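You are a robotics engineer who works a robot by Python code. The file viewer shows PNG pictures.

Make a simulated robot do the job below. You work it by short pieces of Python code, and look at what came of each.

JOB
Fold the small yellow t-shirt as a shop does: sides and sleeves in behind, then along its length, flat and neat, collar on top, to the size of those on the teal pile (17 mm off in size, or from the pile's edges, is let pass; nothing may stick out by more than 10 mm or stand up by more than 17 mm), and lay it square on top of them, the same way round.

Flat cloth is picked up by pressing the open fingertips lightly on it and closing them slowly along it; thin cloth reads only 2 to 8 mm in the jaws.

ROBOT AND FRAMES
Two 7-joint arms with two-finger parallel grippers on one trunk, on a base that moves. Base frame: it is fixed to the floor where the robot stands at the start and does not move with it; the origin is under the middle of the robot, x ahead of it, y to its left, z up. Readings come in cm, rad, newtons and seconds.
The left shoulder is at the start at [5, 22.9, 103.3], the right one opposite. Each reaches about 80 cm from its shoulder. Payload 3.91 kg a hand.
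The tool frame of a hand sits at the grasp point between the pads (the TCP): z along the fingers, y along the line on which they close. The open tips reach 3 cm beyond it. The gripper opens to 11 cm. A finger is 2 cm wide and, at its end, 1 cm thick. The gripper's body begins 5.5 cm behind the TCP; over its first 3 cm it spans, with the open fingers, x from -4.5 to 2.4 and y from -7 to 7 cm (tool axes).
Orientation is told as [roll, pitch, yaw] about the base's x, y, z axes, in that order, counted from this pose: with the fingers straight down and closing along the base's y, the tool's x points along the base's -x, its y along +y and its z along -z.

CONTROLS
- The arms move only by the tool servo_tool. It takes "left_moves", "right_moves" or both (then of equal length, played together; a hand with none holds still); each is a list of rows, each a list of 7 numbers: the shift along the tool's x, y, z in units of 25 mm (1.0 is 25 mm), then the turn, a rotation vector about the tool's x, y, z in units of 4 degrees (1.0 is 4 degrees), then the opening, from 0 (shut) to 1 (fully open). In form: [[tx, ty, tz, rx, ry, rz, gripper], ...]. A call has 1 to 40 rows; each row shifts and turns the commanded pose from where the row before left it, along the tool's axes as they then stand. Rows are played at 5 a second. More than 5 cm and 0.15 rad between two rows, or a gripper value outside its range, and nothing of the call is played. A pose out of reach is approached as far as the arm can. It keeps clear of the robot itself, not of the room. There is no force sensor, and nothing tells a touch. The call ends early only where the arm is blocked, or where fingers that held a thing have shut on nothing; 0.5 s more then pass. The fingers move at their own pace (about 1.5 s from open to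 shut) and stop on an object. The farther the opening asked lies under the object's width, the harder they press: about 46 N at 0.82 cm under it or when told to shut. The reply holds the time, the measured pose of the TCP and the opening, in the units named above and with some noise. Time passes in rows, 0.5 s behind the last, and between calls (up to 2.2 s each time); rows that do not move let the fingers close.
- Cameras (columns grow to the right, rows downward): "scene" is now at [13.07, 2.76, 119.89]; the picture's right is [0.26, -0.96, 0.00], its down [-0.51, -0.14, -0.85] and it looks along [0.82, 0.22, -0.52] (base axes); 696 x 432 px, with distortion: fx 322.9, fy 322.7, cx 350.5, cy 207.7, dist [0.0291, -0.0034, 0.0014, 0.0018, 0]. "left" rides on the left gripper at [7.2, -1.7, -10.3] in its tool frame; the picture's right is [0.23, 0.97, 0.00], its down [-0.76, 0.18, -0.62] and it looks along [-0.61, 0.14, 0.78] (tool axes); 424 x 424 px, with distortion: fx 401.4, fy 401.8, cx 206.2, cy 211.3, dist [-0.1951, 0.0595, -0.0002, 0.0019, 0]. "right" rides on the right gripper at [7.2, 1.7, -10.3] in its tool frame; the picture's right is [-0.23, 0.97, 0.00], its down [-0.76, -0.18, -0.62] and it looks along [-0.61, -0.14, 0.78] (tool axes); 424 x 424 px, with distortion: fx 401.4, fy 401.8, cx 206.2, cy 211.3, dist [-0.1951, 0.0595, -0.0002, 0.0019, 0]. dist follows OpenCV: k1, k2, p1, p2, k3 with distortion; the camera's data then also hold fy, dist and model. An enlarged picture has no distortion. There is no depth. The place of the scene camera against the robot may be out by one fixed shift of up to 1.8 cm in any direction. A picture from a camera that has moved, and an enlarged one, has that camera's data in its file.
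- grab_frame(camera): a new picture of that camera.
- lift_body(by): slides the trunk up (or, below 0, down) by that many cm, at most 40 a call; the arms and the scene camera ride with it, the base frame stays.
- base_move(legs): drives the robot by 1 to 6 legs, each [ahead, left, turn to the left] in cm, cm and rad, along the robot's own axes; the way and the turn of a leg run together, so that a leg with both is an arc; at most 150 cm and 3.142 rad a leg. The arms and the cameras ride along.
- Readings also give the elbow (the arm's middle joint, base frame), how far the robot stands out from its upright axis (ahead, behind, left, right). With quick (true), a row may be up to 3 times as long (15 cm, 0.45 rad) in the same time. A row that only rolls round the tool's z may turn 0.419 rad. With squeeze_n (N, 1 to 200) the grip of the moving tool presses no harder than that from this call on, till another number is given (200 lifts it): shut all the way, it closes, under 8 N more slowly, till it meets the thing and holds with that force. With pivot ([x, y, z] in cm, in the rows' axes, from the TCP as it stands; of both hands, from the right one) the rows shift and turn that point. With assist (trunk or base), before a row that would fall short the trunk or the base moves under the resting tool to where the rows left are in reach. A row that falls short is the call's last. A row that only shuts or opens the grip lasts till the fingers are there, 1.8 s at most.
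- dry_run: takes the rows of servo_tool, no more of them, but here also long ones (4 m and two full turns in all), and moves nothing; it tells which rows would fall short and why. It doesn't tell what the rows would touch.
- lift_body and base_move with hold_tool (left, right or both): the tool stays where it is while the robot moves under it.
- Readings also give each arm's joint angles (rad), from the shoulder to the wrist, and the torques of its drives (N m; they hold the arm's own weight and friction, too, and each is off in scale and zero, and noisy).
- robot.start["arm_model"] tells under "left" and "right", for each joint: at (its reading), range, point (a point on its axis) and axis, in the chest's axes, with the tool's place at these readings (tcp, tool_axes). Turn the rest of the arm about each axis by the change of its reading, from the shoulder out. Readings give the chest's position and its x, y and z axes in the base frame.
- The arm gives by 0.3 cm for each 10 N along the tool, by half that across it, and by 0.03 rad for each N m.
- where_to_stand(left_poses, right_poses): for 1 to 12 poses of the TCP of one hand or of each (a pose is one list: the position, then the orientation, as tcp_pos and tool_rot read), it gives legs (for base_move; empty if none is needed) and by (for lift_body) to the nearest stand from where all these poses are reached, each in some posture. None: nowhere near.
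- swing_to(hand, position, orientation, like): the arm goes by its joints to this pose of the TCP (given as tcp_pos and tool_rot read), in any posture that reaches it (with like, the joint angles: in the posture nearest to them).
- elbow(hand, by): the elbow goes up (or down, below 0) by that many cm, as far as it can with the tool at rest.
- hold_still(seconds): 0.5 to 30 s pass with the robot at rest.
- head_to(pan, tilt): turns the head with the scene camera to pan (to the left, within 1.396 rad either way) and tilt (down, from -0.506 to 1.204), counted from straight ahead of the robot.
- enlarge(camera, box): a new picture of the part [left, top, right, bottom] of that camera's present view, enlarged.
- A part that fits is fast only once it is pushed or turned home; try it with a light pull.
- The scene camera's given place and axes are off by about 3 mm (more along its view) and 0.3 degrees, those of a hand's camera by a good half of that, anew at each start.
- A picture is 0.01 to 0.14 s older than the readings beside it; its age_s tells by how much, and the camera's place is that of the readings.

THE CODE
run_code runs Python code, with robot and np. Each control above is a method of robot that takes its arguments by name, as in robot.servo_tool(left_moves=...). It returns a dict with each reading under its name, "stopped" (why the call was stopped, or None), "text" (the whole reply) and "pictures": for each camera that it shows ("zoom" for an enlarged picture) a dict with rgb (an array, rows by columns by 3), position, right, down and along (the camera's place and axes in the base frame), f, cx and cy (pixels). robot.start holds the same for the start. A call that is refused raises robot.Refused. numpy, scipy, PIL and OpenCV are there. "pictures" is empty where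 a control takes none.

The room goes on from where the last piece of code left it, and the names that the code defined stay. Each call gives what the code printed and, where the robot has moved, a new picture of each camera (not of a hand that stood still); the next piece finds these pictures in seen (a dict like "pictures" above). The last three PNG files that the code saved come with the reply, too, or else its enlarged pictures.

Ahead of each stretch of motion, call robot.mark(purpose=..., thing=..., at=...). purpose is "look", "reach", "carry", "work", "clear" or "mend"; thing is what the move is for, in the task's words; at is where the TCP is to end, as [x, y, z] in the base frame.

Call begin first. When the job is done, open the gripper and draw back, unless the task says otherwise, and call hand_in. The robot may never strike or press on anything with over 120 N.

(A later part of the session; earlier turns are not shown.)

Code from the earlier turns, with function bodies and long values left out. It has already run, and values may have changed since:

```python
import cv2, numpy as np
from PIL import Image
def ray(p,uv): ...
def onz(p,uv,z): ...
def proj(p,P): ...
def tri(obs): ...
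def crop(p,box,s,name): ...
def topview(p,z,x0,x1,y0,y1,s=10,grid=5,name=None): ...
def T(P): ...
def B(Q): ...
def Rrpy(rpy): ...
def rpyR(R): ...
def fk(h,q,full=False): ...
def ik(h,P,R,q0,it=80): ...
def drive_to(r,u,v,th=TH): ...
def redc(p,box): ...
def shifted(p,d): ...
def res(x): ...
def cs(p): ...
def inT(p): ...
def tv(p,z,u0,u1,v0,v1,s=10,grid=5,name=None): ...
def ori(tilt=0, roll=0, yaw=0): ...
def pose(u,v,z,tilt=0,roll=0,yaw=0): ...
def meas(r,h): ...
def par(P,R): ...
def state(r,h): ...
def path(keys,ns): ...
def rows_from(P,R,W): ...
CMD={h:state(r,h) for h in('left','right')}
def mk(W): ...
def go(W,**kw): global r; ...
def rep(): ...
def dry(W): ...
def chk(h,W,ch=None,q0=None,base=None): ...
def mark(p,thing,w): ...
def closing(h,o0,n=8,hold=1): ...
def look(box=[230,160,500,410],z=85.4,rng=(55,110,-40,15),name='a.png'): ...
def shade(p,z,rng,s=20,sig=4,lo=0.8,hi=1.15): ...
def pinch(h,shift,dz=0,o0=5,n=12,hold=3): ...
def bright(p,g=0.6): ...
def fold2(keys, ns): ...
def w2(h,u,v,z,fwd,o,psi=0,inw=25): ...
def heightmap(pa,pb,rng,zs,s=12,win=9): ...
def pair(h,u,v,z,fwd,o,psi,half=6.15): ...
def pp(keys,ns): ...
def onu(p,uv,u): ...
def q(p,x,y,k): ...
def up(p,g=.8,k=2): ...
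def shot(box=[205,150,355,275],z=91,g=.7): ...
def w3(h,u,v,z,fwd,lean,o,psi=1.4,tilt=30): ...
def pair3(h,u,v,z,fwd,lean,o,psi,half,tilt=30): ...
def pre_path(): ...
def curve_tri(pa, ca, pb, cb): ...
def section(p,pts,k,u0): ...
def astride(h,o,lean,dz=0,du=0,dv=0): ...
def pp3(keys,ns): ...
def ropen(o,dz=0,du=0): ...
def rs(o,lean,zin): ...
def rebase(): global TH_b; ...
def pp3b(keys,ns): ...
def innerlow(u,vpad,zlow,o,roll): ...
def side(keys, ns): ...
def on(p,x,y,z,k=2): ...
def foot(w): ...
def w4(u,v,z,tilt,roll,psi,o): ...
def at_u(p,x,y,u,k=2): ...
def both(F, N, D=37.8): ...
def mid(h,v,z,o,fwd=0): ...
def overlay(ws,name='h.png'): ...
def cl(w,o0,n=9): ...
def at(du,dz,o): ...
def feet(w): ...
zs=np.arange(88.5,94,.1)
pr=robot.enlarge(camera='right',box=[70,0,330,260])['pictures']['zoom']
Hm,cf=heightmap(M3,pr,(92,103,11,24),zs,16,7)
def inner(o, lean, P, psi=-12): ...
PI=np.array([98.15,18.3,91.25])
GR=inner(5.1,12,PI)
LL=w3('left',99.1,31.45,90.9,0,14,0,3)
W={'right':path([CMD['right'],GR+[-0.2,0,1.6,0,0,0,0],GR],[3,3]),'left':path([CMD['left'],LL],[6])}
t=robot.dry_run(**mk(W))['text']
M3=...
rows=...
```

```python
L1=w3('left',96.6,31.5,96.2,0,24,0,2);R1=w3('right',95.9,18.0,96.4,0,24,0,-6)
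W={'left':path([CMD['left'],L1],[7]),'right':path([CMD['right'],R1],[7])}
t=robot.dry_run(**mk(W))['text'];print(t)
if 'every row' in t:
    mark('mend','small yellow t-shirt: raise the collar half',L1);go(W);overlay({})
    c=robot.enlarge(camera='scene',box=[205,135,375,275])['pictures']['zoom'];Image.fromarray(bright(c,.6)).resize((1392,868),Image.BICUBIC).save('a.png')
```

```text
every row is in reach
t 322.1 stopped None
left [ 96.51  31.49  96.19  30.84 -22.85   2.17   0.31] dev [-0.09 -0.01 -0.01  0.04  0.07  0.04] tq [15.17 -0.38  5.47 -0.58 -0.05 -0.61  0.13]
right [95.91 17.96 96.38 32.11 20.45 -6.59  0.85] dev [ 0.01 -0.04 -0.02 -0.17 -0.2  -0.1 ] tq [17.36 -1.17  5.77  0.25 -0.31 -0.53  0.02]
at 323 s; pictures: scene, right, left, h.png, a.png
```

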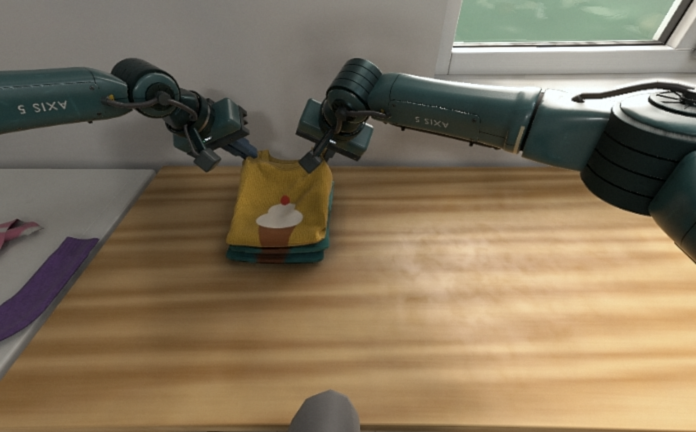

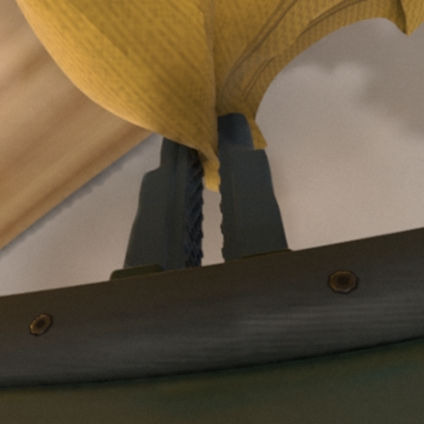

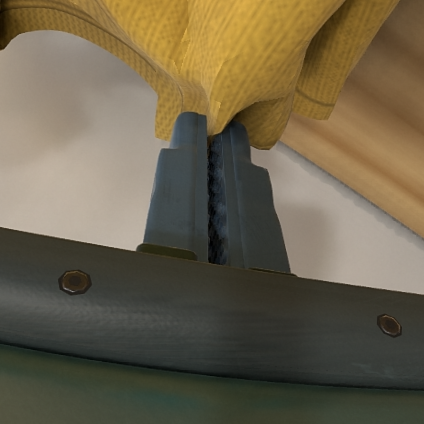

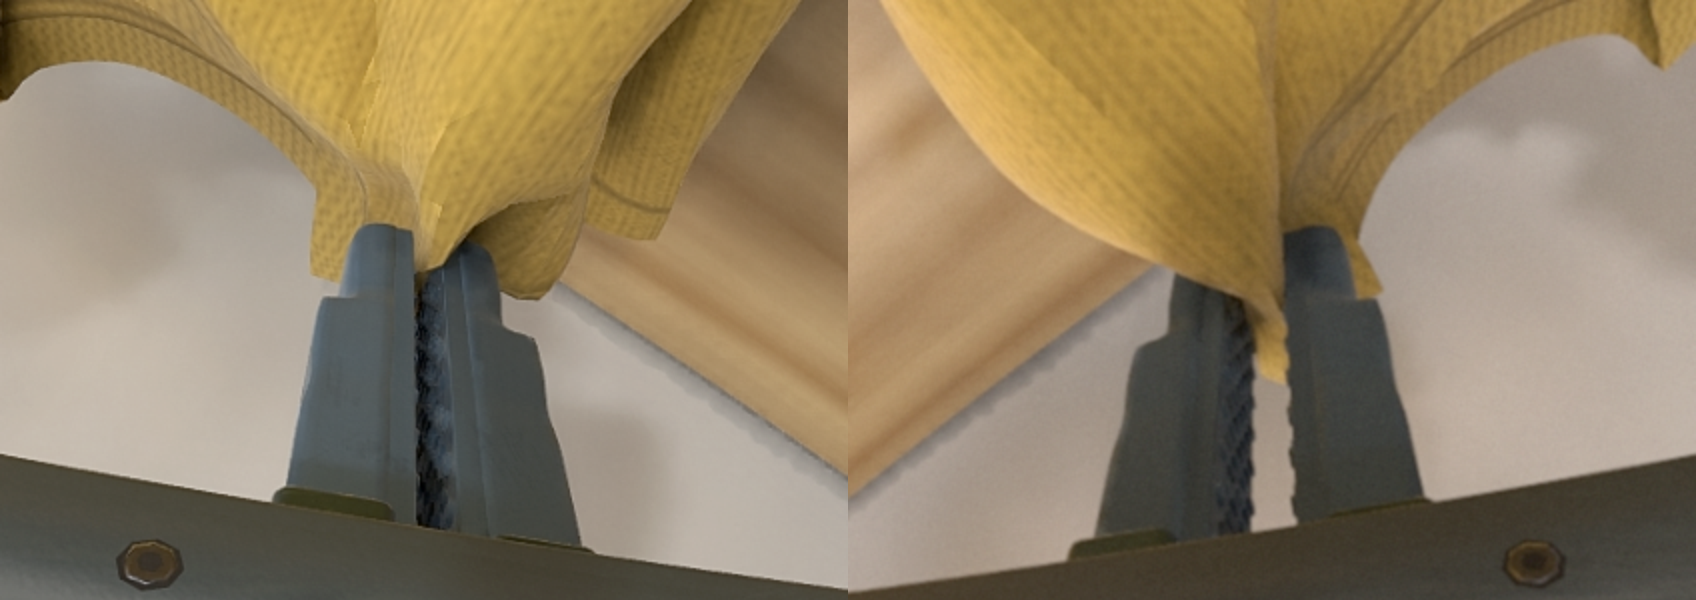

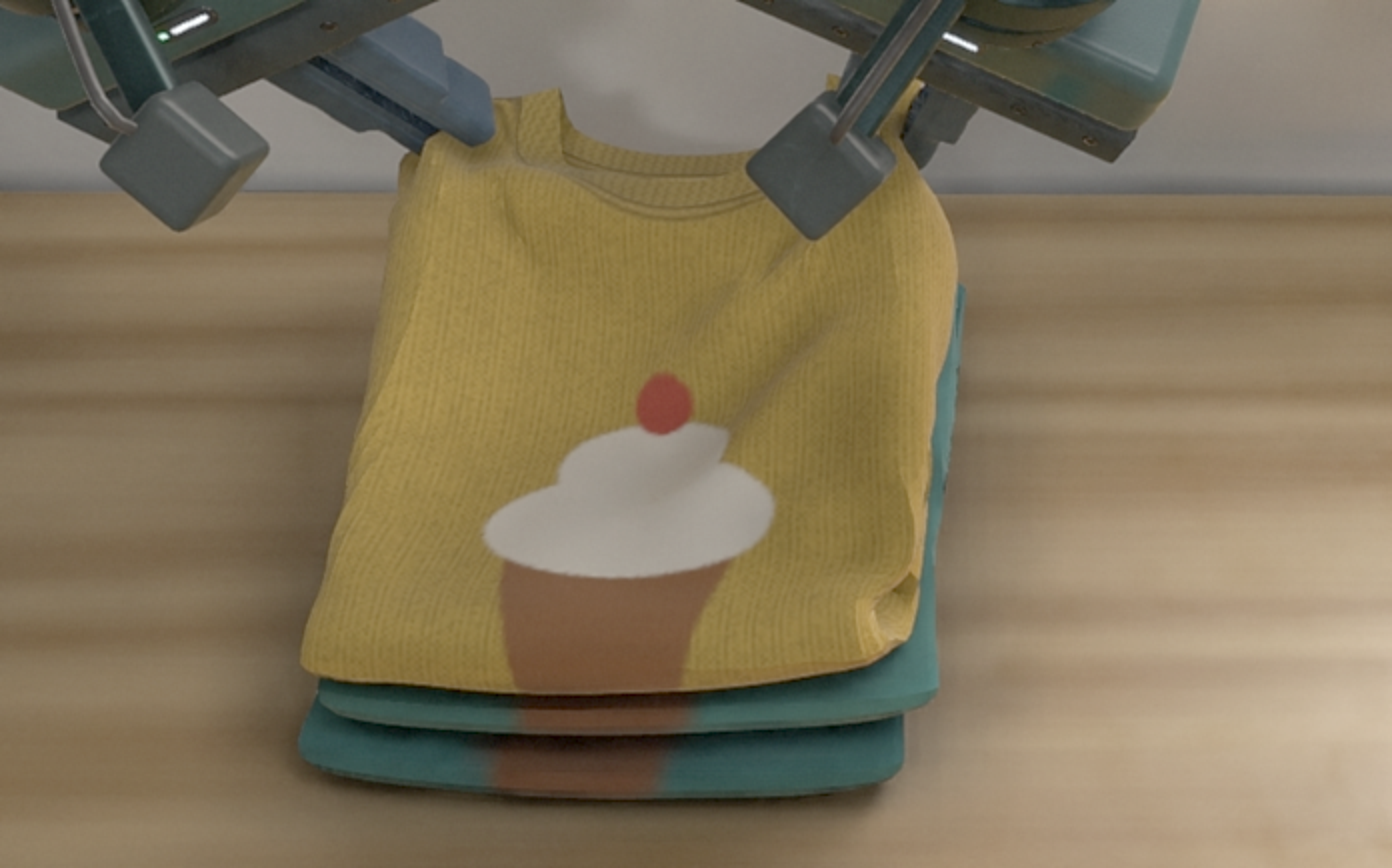

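```python
def sh(u,z,fwd,lean,vl=31.6,vr=18.0,du=0.4,ol=0,orr=0,pl_=1,pr_=-3): return w3('left',u+du/2,vl,z,fwd,lean,ol,pl_),w3('right',u-du/2,vr,z,fwd,lean,orr,pr_)
ks=[sh(93,101,8,26),sh(88,105.3,16,28)]
W={'left':path([CMD['left']]+[k[0] for k in ks],[4,4]),'right':path([CMD['right']]+[k[1] for k in ks],[4,4])}
t=robot.dry_run(**mk(W))['text'];print(t)
if 'every row' in t:
    go(W);overlay({})
    c=robot.enlarge(camera='scene',box=[190,90,390,275])['pictures']['zoom'];Image.fromarray(bright(c,.6)).resize((1392,868),Image.BICUBIC).save('a.png')
```

```text
every row is in reach
t 327.3 stopped None
left [ 88.11  31.58 105.27  44.13 -33.18  -8.86   0.31] dev [-0.09 -0.02 -0.03 -0.16  0.26  0.31] tq [10.81 -1.83  6.13 -0.77 -0.15 -0.58  0.02]
right [ 87.77  17.96 105.25  45.38  31.7    6.75   0.82] dev [-0.03 -0.04 -0.05  0.   -0.07 -0.04] tq [14.53 -1.03  6.41 -0.24 -0.71 -0.33  0.01]
at 328 s; pictures: scene, right, left, h.png, a.png
```

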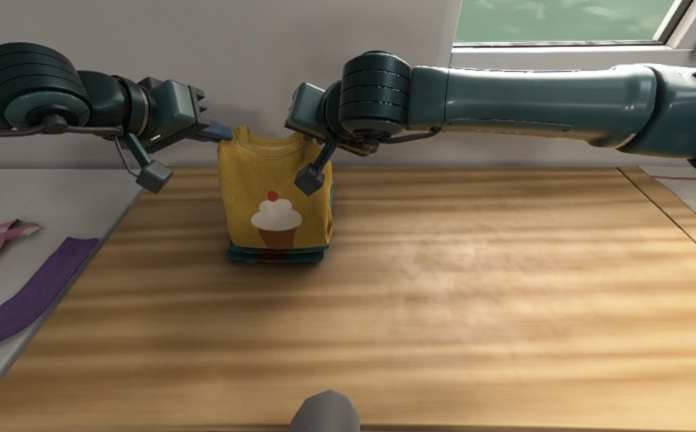

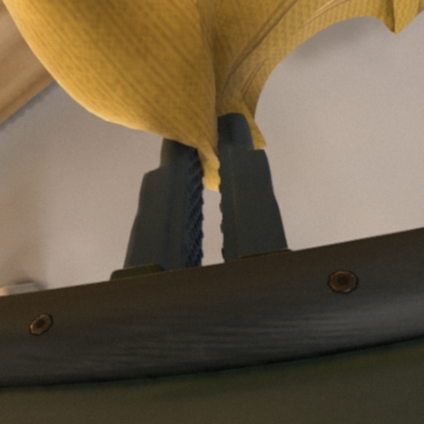

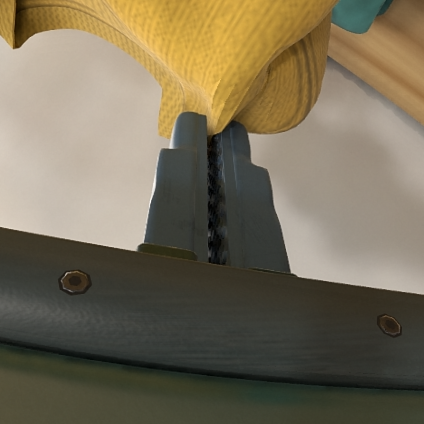

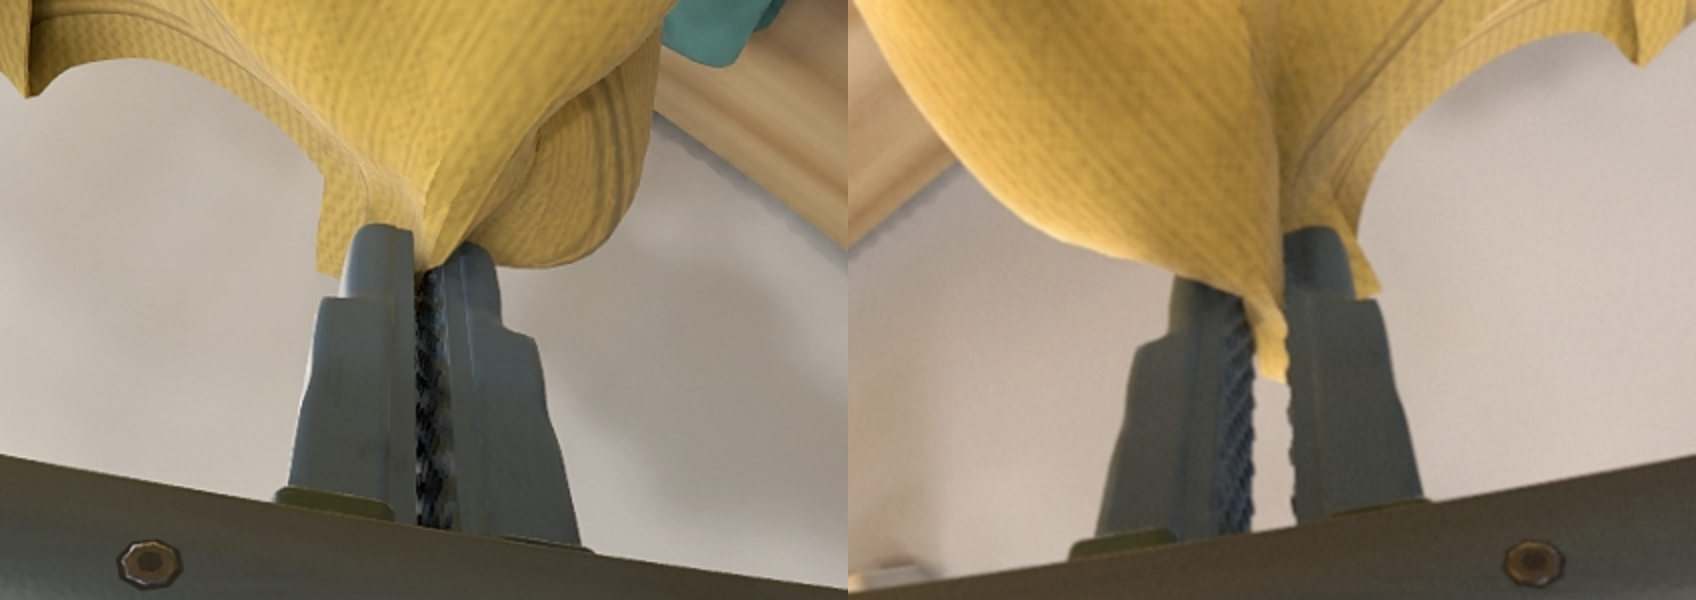

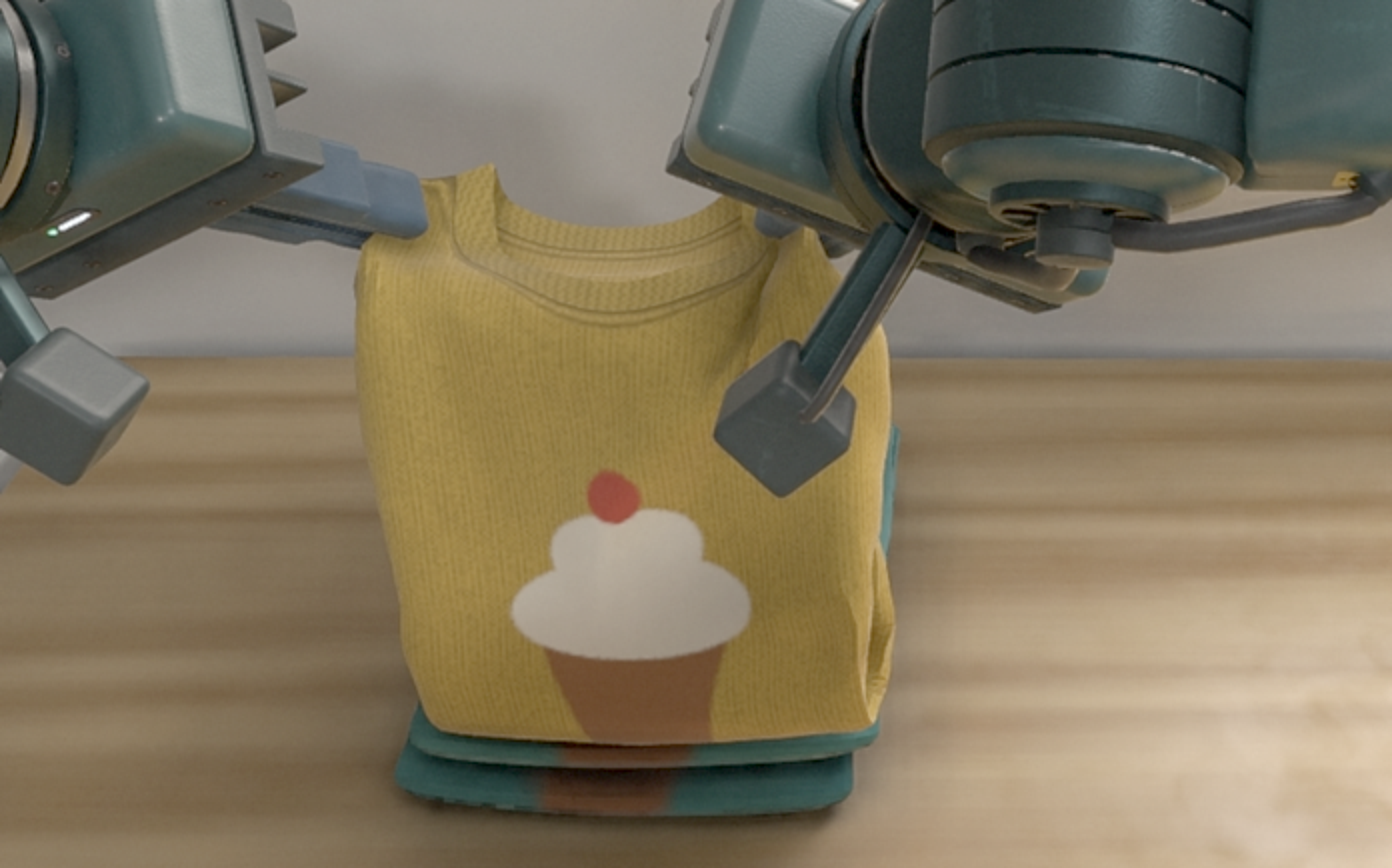

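```python
ks=[sh(93,101,8,26),(L1,R1),(w3('left',99.0,31.45,91.6,0,16,0,3),w3('right',98.1,18.0,91.0,0,14,0,-8))]
W={'left':path([CMD['left']]+[k[0] for k in ks],[3,3,4]),'right':path([CMD['right']]+[k[1] for k in ks],[3,3,4])}
t=robot.dry_run(**mk(W))['text'];print(t)
if 'every row' in t:
    mark('mend','small yellow t-shirt: free the caught hem',ks[-1][1]);go(W);overlay({})
    c=robot.enlarge(camera='scene',box=[205,135,375,275])['pictures']['zoom'];Image.fromarray(bright(c,.6)).resize((1392,868),Image.BICUBIC).save('a.png')
```

```text
every row is in reach
t 330.0 stopped None
left [ 98.9   31.42  91.59  30.85 -14.15   3.35   0.31] dev [-0.1  -0.03 -0.01  0.06  0.15 -0.01] tq [16.47  0.48  4.79 -1.14 -0.08 -0.42  0.07]
right [98.08 18.01 90.97 31.67  9.47 -8.86  0.82] dev [-0.02  0.01 -0.03  0.05  0.15  0.27] tq [17.47 -1.19  3.93 -0.04 -0.25 -0.16  0.04]
at 331 s; pictures: scene, right, left, h.png, a.png
```

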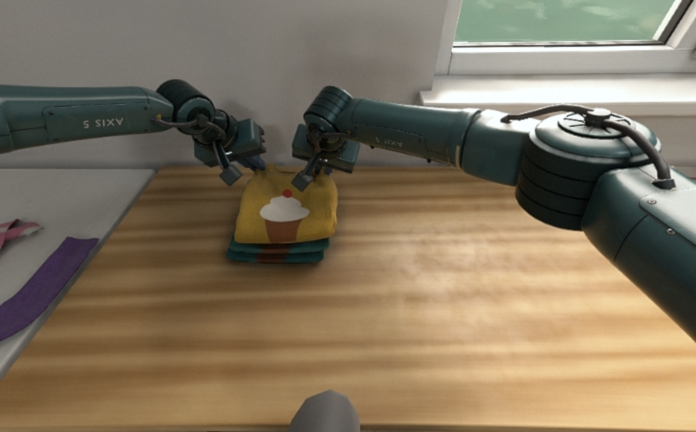

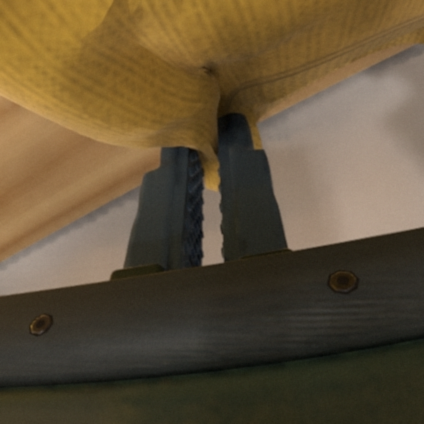

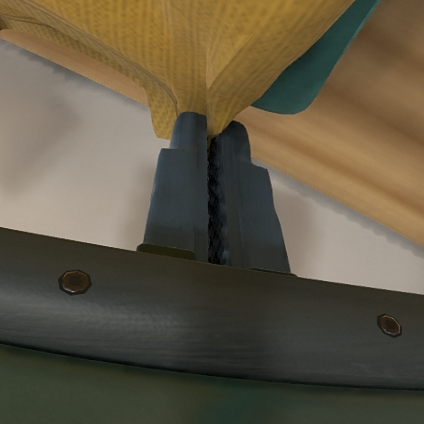

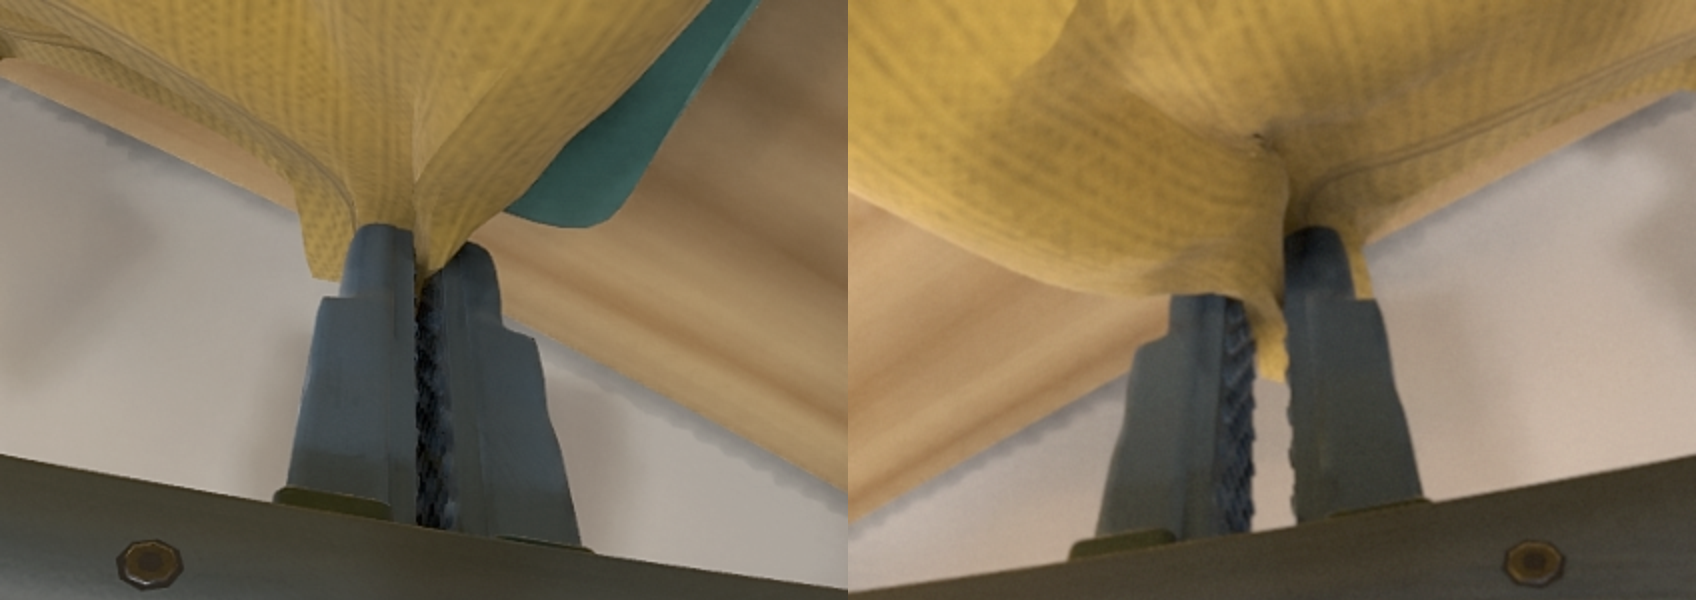

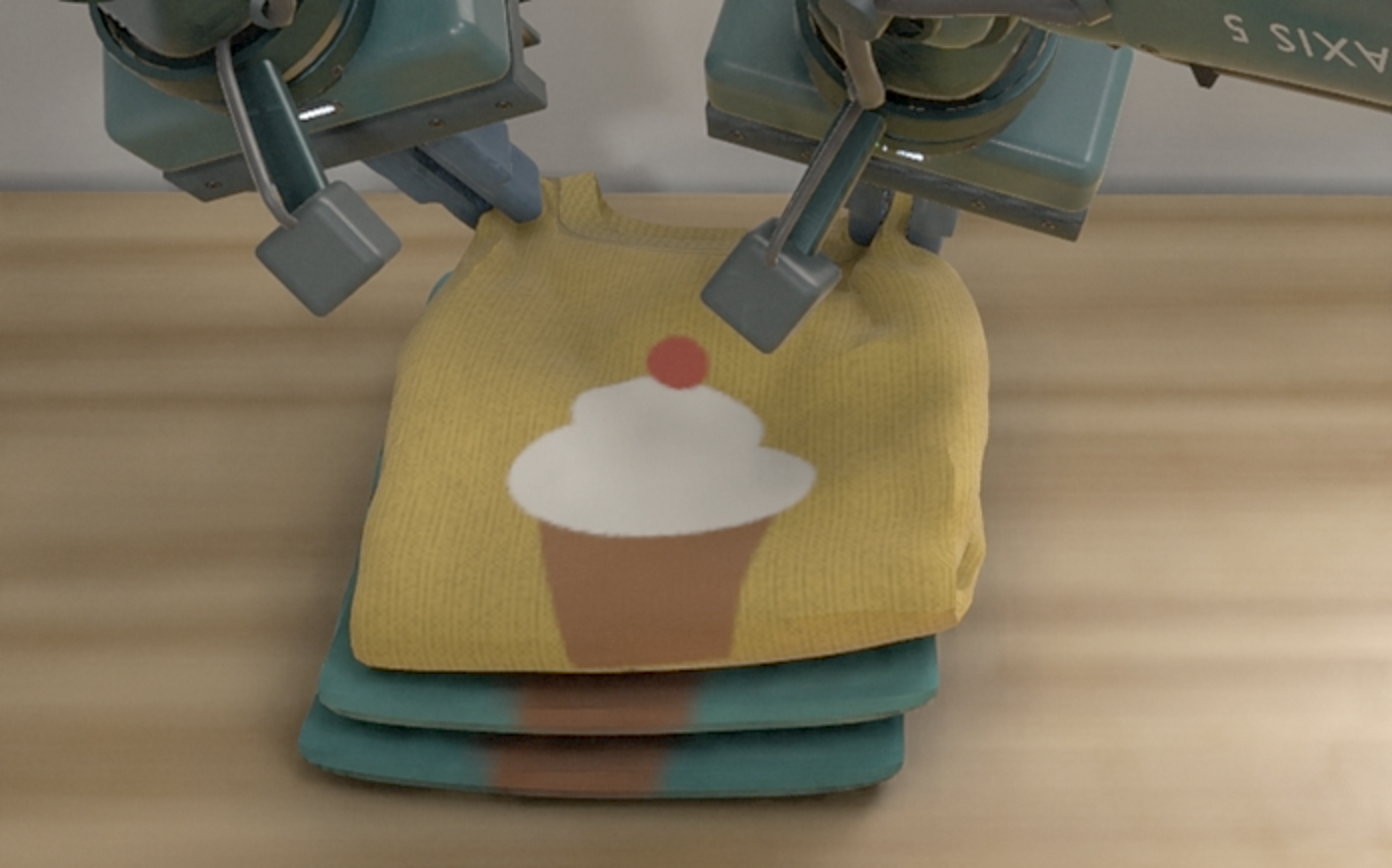

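```python
w=CMD['right'].copy()
def at(du,dz,o,dv=0): 
    x=w.copy();x[0]+=du;x[1]+=dv;x[2]+=dz;x[6]=o;return x
rows=[at(0,0,2.0),at(0,0,2.0),at(-0.1,0.6,2.0,-0.1),at(-0.2,1.25,2.0,-0.2),at(-0.2,1.25,0,-0.2),at(-0.2,1.25,0,-0.2)]
go({'right':np.array(rows)});overlay({})
```

```text
t 339.8 stopped None
left [ 98.9   31.41  91.58  30.83 -14.22   3.43   0.31] dev [-0.1  -0.04 -0.02  0.04  0.08  0.07] tq [16.02 -0.66  5.21 -1.14 -0.08 -0.38  0.07]
right [97.85 17.78 92.25 31.68  9.43 -8.93  0.41] dev [-0.05 -0.02  0.    0.06  0.11  0.2 ] tq [17.74 -1.15  4.45  0.05 -0.37 -0.37  0.02]
at 340 s; pictures: scene, right, h.png
```

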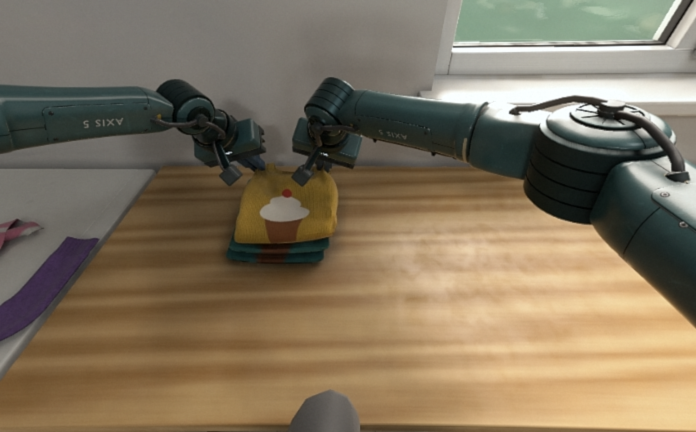

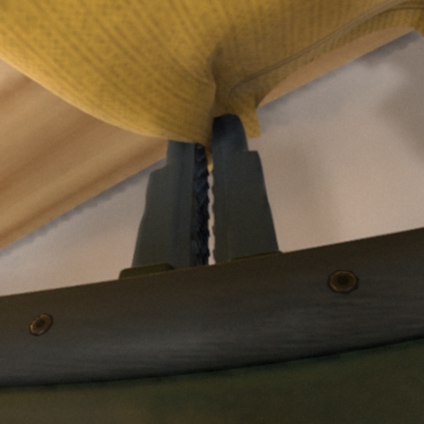

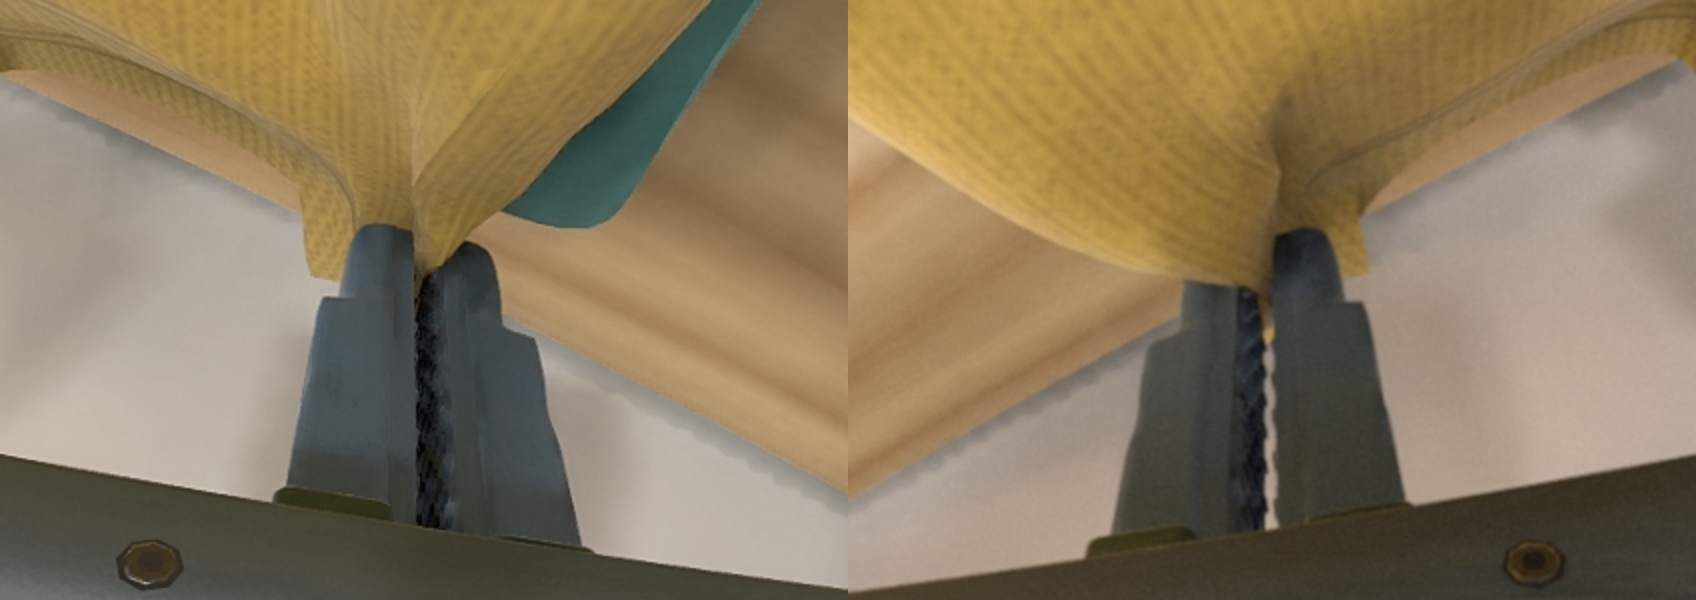

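```python
PD=np.array([98.45,24.6,91.9,0,15,0,-4.6,6.85])
k1=[[94,24.6,100,8,24,0,-2,6.9],[87,24.6,108.5,18,28,0,0,6.9],[83,23,119,26,30,0,0,6.9],[77,18,128.5,28,31,0,0,6.9],[69,8,131.5,26,33,0,0,6.9],[61.5,0.5,128.5,22,33,0,0,6.9]]
k2=[[60.8,0,126,22,33,0,0,6.9],[64.5,0,123.5,22,33,0,0,6.9],[72.5,0,115.5,20,33,0,0,6.9],[84,0,103.5,14,33,0,0,6.9],[94,0,92.5,6,33,0,0,6.9],[99.5,0,86.9,0,33,0,0,6.9]]
A,W=pp3b(k1+k2,[3,3,3,3,4,3,1,2,3,5,4,3]);print(len(A));dry(W)
m=mk(W);print({k:(np.linalg.norm(np.array(v)[:,3:6],axis=1).max()*4,np.linalg.norm(np.array(v)[:,:3],axis=1).max()*2.5) for k,v in m.items()})
```

```text
37
left hand would fall short: row 17, 18, 19, 20, 37 (row 17: the arm would meet the robot's body; short by 2.4 cm and 0.017 rad; the last pose is in reach with the trunk moved by 10.0 cm; with assist the robot looks for a place from which the rows are in reach)
right hand would fall short: row 20, 21 (row 20: joint 4 at its end (1 is at the shoulder); short by 0.7 cm and 0.0 rad; another posture of the arm reaches the last pose; with assist the robot looks for a place from which the rows are in reach)
{'left_moves': (np.float64(4.939169752015754), np.float64(4.46938005129946)), 'right_moves': (np.float64(5.570605689567328), np.float64(4.478578383702322))}
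at 340 s; pictures: scene
```

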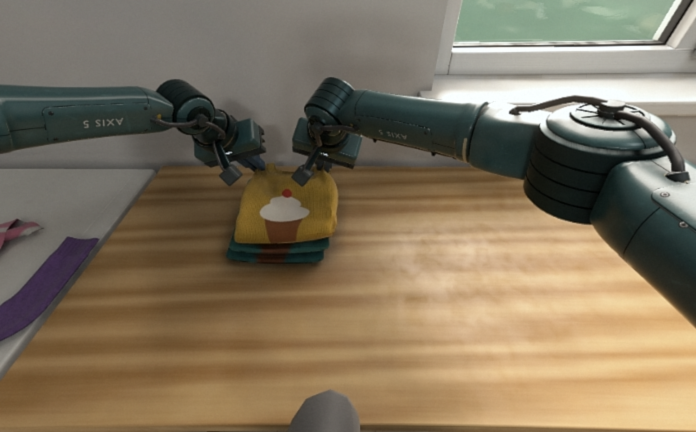

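```python
def tst(u0,fw,lean,dv=12.5):
    k1=[[94,24.6,100,8,24,0,-2,6.9],[87,24.6,108.5,18,28,0,0,6.9],[83,23,119,24,30,0,0,6.9],[77,18,128.5,24,31,0,0,6.9],[69,dv+1,131,fw,lean,0,0,6.9],[u0+0.7,dv,128.5,fw,lean,0,0,6.9]]
    k2=[[u0,dv,126,fw,lean,0,0,6.9],[u0+3.7,dv,123.5,fw,lean,0,0,6.9],[72.5,dv,115.5,fw,33,0,0,6.9],[84,dv,103.5,min(fw,14),33,0,0,6.9],[94,dv,92.5,min(fw,6),33,0,0,6.9],[99.5,dv,86.9,0,33,0,0,6.9]]
    A,W=pp3b(k1+k2,[3,3,3,3,4,3,1,2,3,5,4,3]);print(u0,fw,lean);dry(W)
tst(60.8,22,33);tst(60.8,8,33);tst(60.8,0,33)
```

```text
60.8 22 33
left hand would fall short: row 20, 21, 22, 23, 24, 25, 26 (row 20: the arm would meet the robot's body; short by 1.2 cm and 0.0 rad; another posture of the arm reaches the last pose; with assist the robot looks for a place from which the rows are in reach)
right hand would fall short: row 20, 21, 24 (row 20: joint 4 at its end (1 is at the shoulder); short by 1.0 cm and 0.0 rad; another posture of the arm reaches the last pose; with assist the robot looks for a place from which the rows are in reach)
60.8 8 33
every row is in reach
60.8 0 33
every row is in reach
at 340 s; pictures: scene
```

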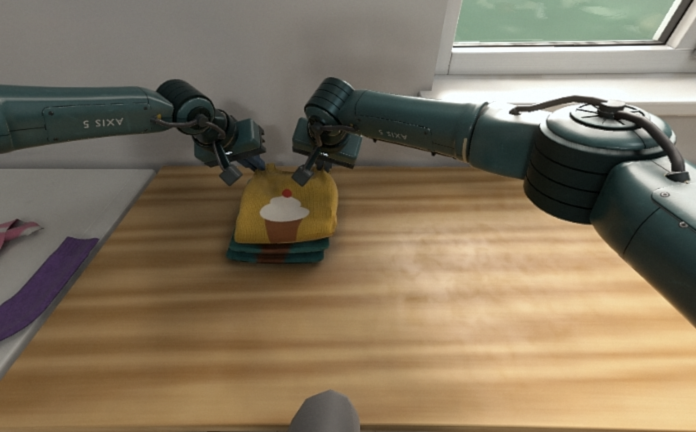

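```python
tst(60.8,5,33,7.5);tst(60.8,5,33,4.5);tst(61.5,0,33,0)
```

```text
60.8 5 33
left hand would fall short: row 19, 20 (row 19: the arm would meet the robot's body; short by 0.9 cm and 0.0 rad; the last pose is in reach with the trunk moved by 5.0 cm; with assist the robot looks for a place from which the rows are in reach)
60.8 5 33
left hand would fall short: row 18, 19, 20 (row 18: the arm would meet the robot's body; short by 0.5 cm and 0.0 rad; the last pose is in reach with the trunk moved by 10.0 cm; with assist the robot looks for a place from which the rows are in reach)
61.5 0 33
left hand would fall short: row 19, 20, 21, 22, 23 (row 19: the arm would meet the robot's body; short by 1.6 cm and 0.0 rad; the last pose is in reach with the trunk moved by 10.0 cm; with assist the robot looks for a place from which the rows are in reach)
at 340 s; pictures: scene
```

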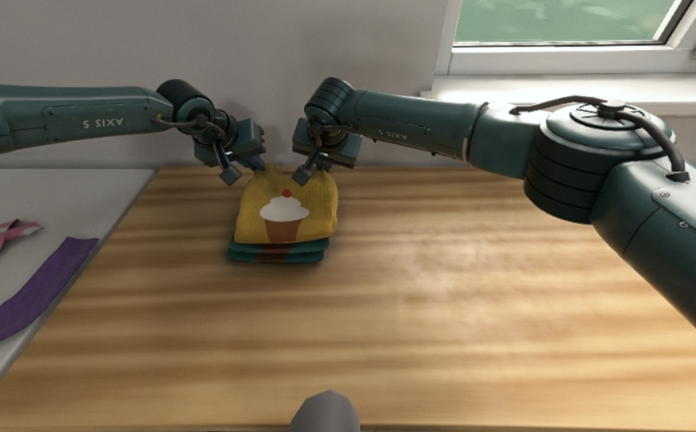

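```python
k1=[[94,24.6,100,8,24,0,-2,6.9],[87,24.6,108.5,18,28,0,0,6.9],[83,23,119,22,30,0,0,6.9],[77,18.5,128,18,31,0,0,6.9],[69,13,130.5,10,33,0,0,6.9]]
A,W=pp3b(k1,[3,3,4,4,4])
t=robot.dry_run(**mk(W))['text'];print(t)
if 'every row' in t:
    mark('mend','small yellow t-shirt: back to the table to refold',w3('left',69,13,130.5,10,0,0))
    go(W);PD=A[-1].copy()
    c=robot.grab_frame(camera='scene')['pictures']['scene'];Image.fromarray(bright(c,.7)).resize((1044,648),Image.BICUBIC).save('s.png')
```

```text
every row is in reach
t 343.9 stopped None
left [ 68.85  19.82 130.46  38.39 -37.    -6.89   0.31] dev [-0.15 -0.08 -0.04  0.19 -0.11  0.02] tq [ 6.84 -2.32  3.2  -4.84 -0.55 -0.39  0.11]
right [ 68.94   6.14 130.47  38.13  36.48   6.67   0.41] dev [-0.06  0.04 -0.03 -0.08 -0.41 -0.24] tq [ 9.57 -2.53  3.55 -4.06 -0.69 -0.5   0.08]
at 344 s; pictures: scene, right, left, s.png
```

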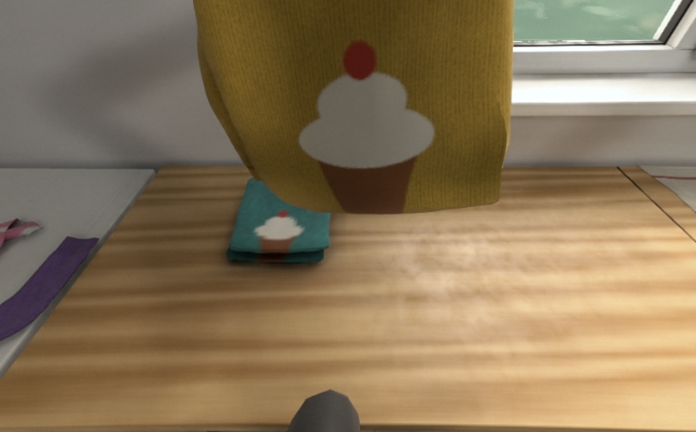

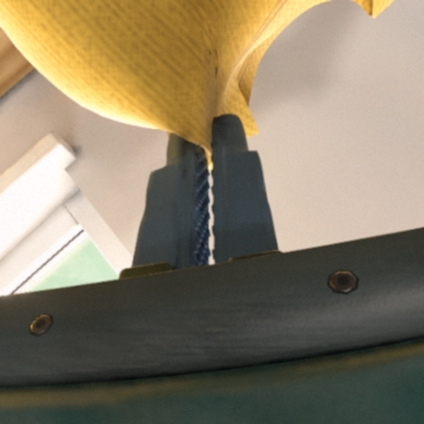

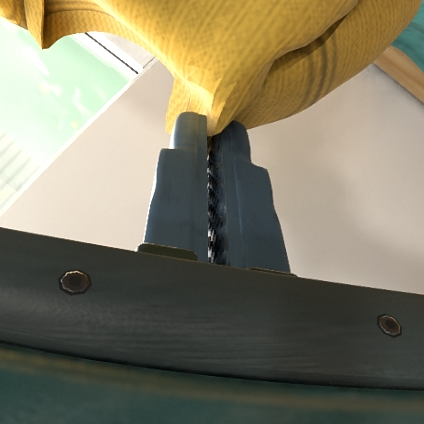

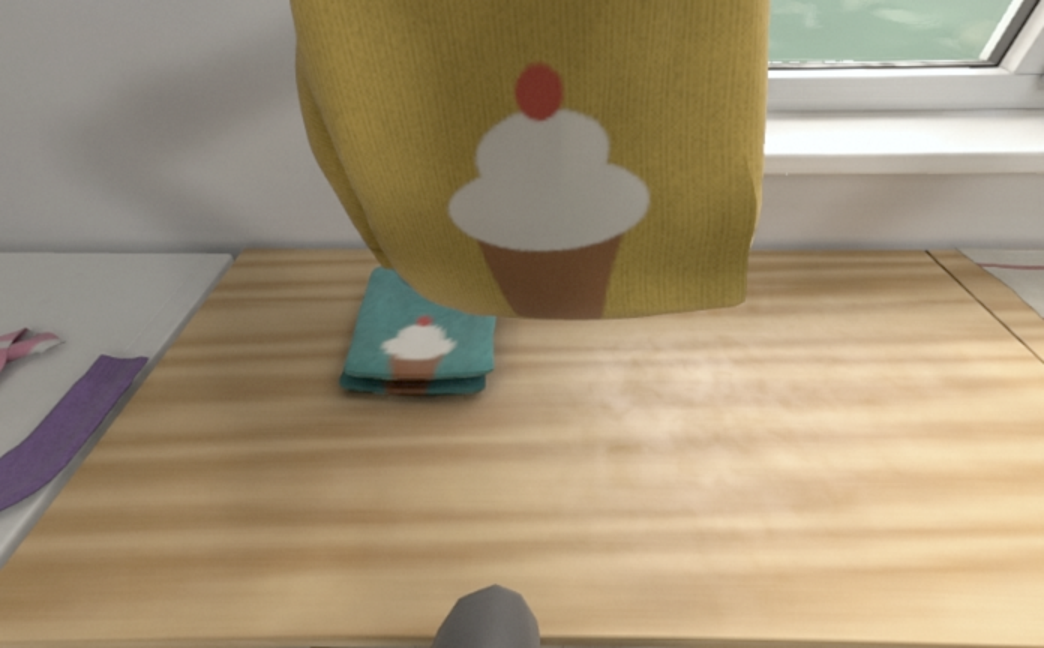

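```python
mark('look','small yellow t-shirt: what holds the hem',CMD['right'])
r=robot.head_to(pan=0,tilt=0.05)
c=robot.grab_frame(camera='scene')['pictures']['scene'];Image.fromarray(bright(c,.6)).resize((1392,864),Image.BICUBIC).save('s.png')
overlay({})
```

```text
at 346 s; pictures: scene, s.png, h.png
```

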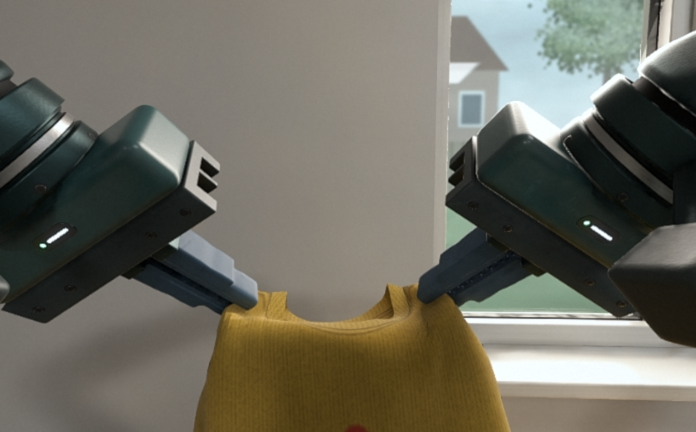

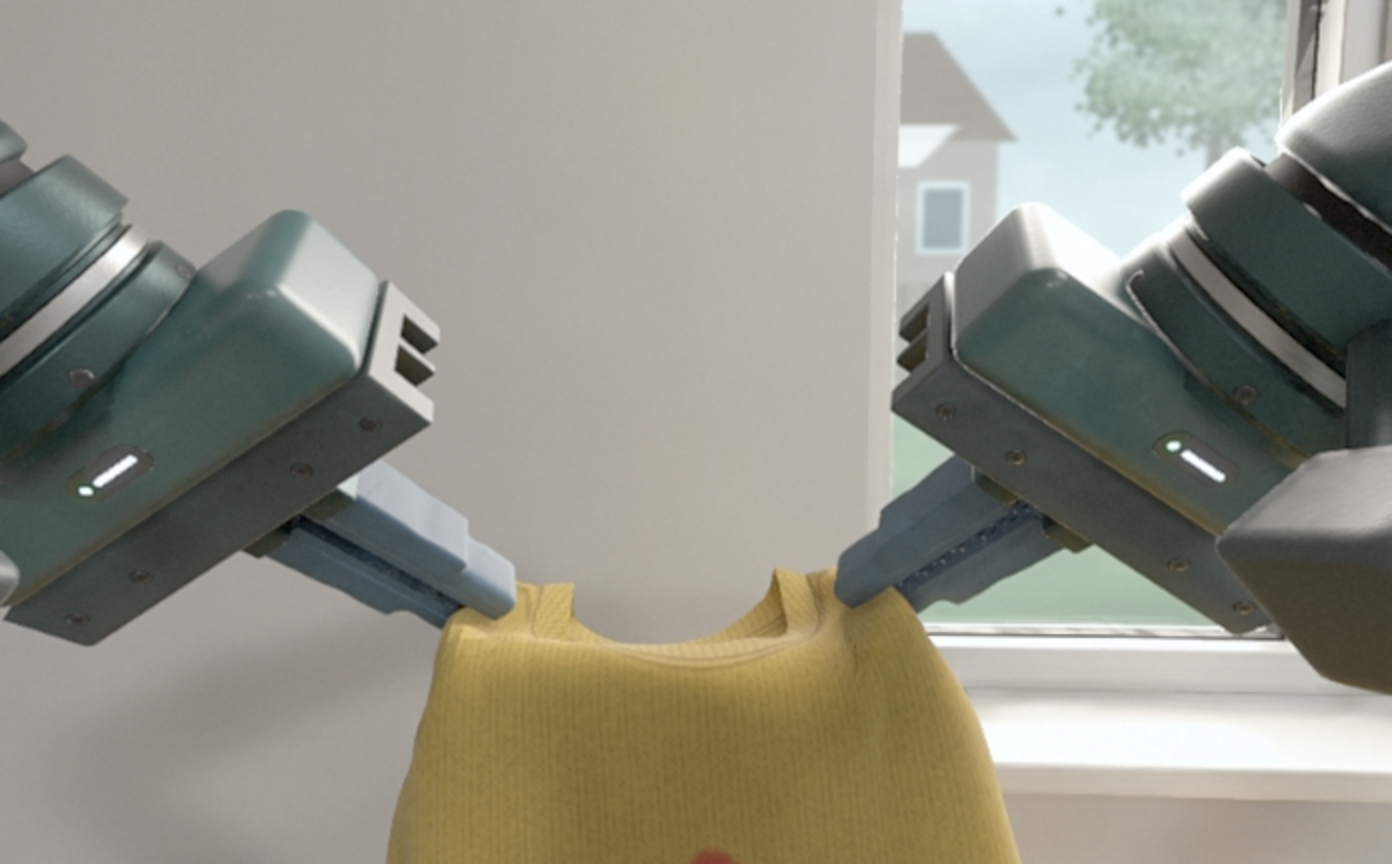

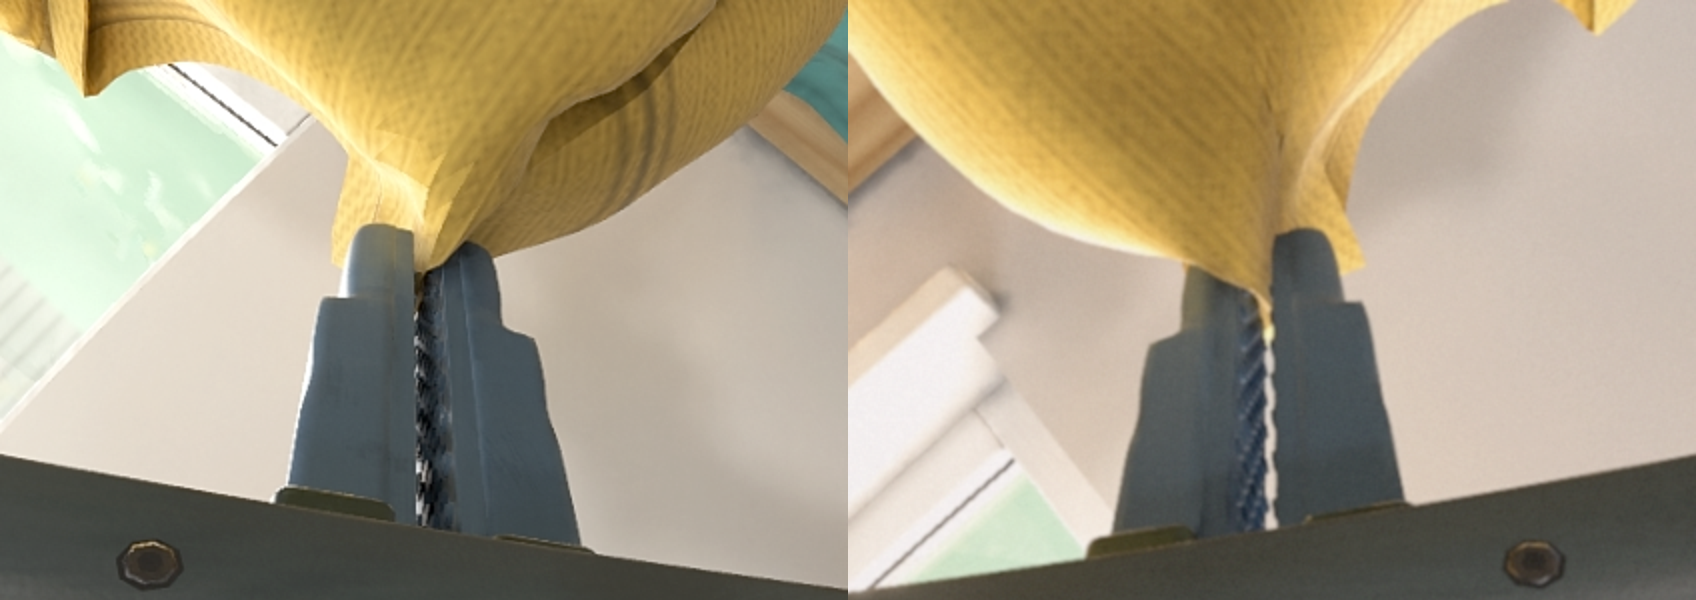

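```python
r=robot.head_to(pan=0,tilt=0.6)
leg=drive_to(r,31.5,-2.0);print(leg)
mark('mend','small yellow t-shirt: back to the table to refold',w3('left',69,5,130.5,10,0,0))
r=robot.base_move(legs=[leg]);rebase();rep()
w=CMD['right'].copy()
R2=w3('right',66,-17,126,0,33,4,0)
W={'right':np.vstack([w+[0,0,0,0,0,0,3],w+[0,0,0,0,0,0,3],path([w+[0,0,0,0,0,0,3],w+[-1.5,-3,2,0,0,0,3.5],R2],[2,4])])}
t=robot.dry_run(**mk(W))['text'];print(t)
if 'every row' in t: go(W)
c=robot.grab_frame(camera='scene')['pictures']['scene'];Image.fromarray(bright(c,.6)).resize((1392,864),Image.BICUBIC).save('s.png')
```

```text
[0.4908864820324924, -14.438434490186568, 0.0010000000000000009]
base [32.27 -2.26] 0.145
t 350.1 stopped None
left [ 69.45   5.4  130.46  38.54 -37.09  -6.95   0.31] dev [0. 0. 0. 0. 0. 0.] tq [ 6.43 -2.53  2.96 -4.44 -0.42 -0.59  0.02]
right [ 69.55  -8.31 130.45  38.21  36.49   6.75   0.41] dev [0. 0. 0. 0. 0. 0.] tq [ 9.58 -2.35  3.54 -4.08 -0.67 -0.44  0.11]
every row is in reach
t 352.8 stopped None
left [ 69.46   5.28 130.46  38.55 -36.94  -6.86   0.31] dev [ 0.   -0.12  0.01  0.01  0.15  0.09] tq [ 7.27 -3.13  3.08 -4.72 -0.44 -0.52  0.09]
right [ 65.98 -17.09 125.99  29.96  33.    -0.11   4.11] dev [-0.02 -0.09 -0.01 -0.04  0.   -0.11] tq [ 7.3  -2.77  3.12 -3.29 -0.35 -0.49  0.03]
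at 353 s; pictures: scene, right, left, s.png
```

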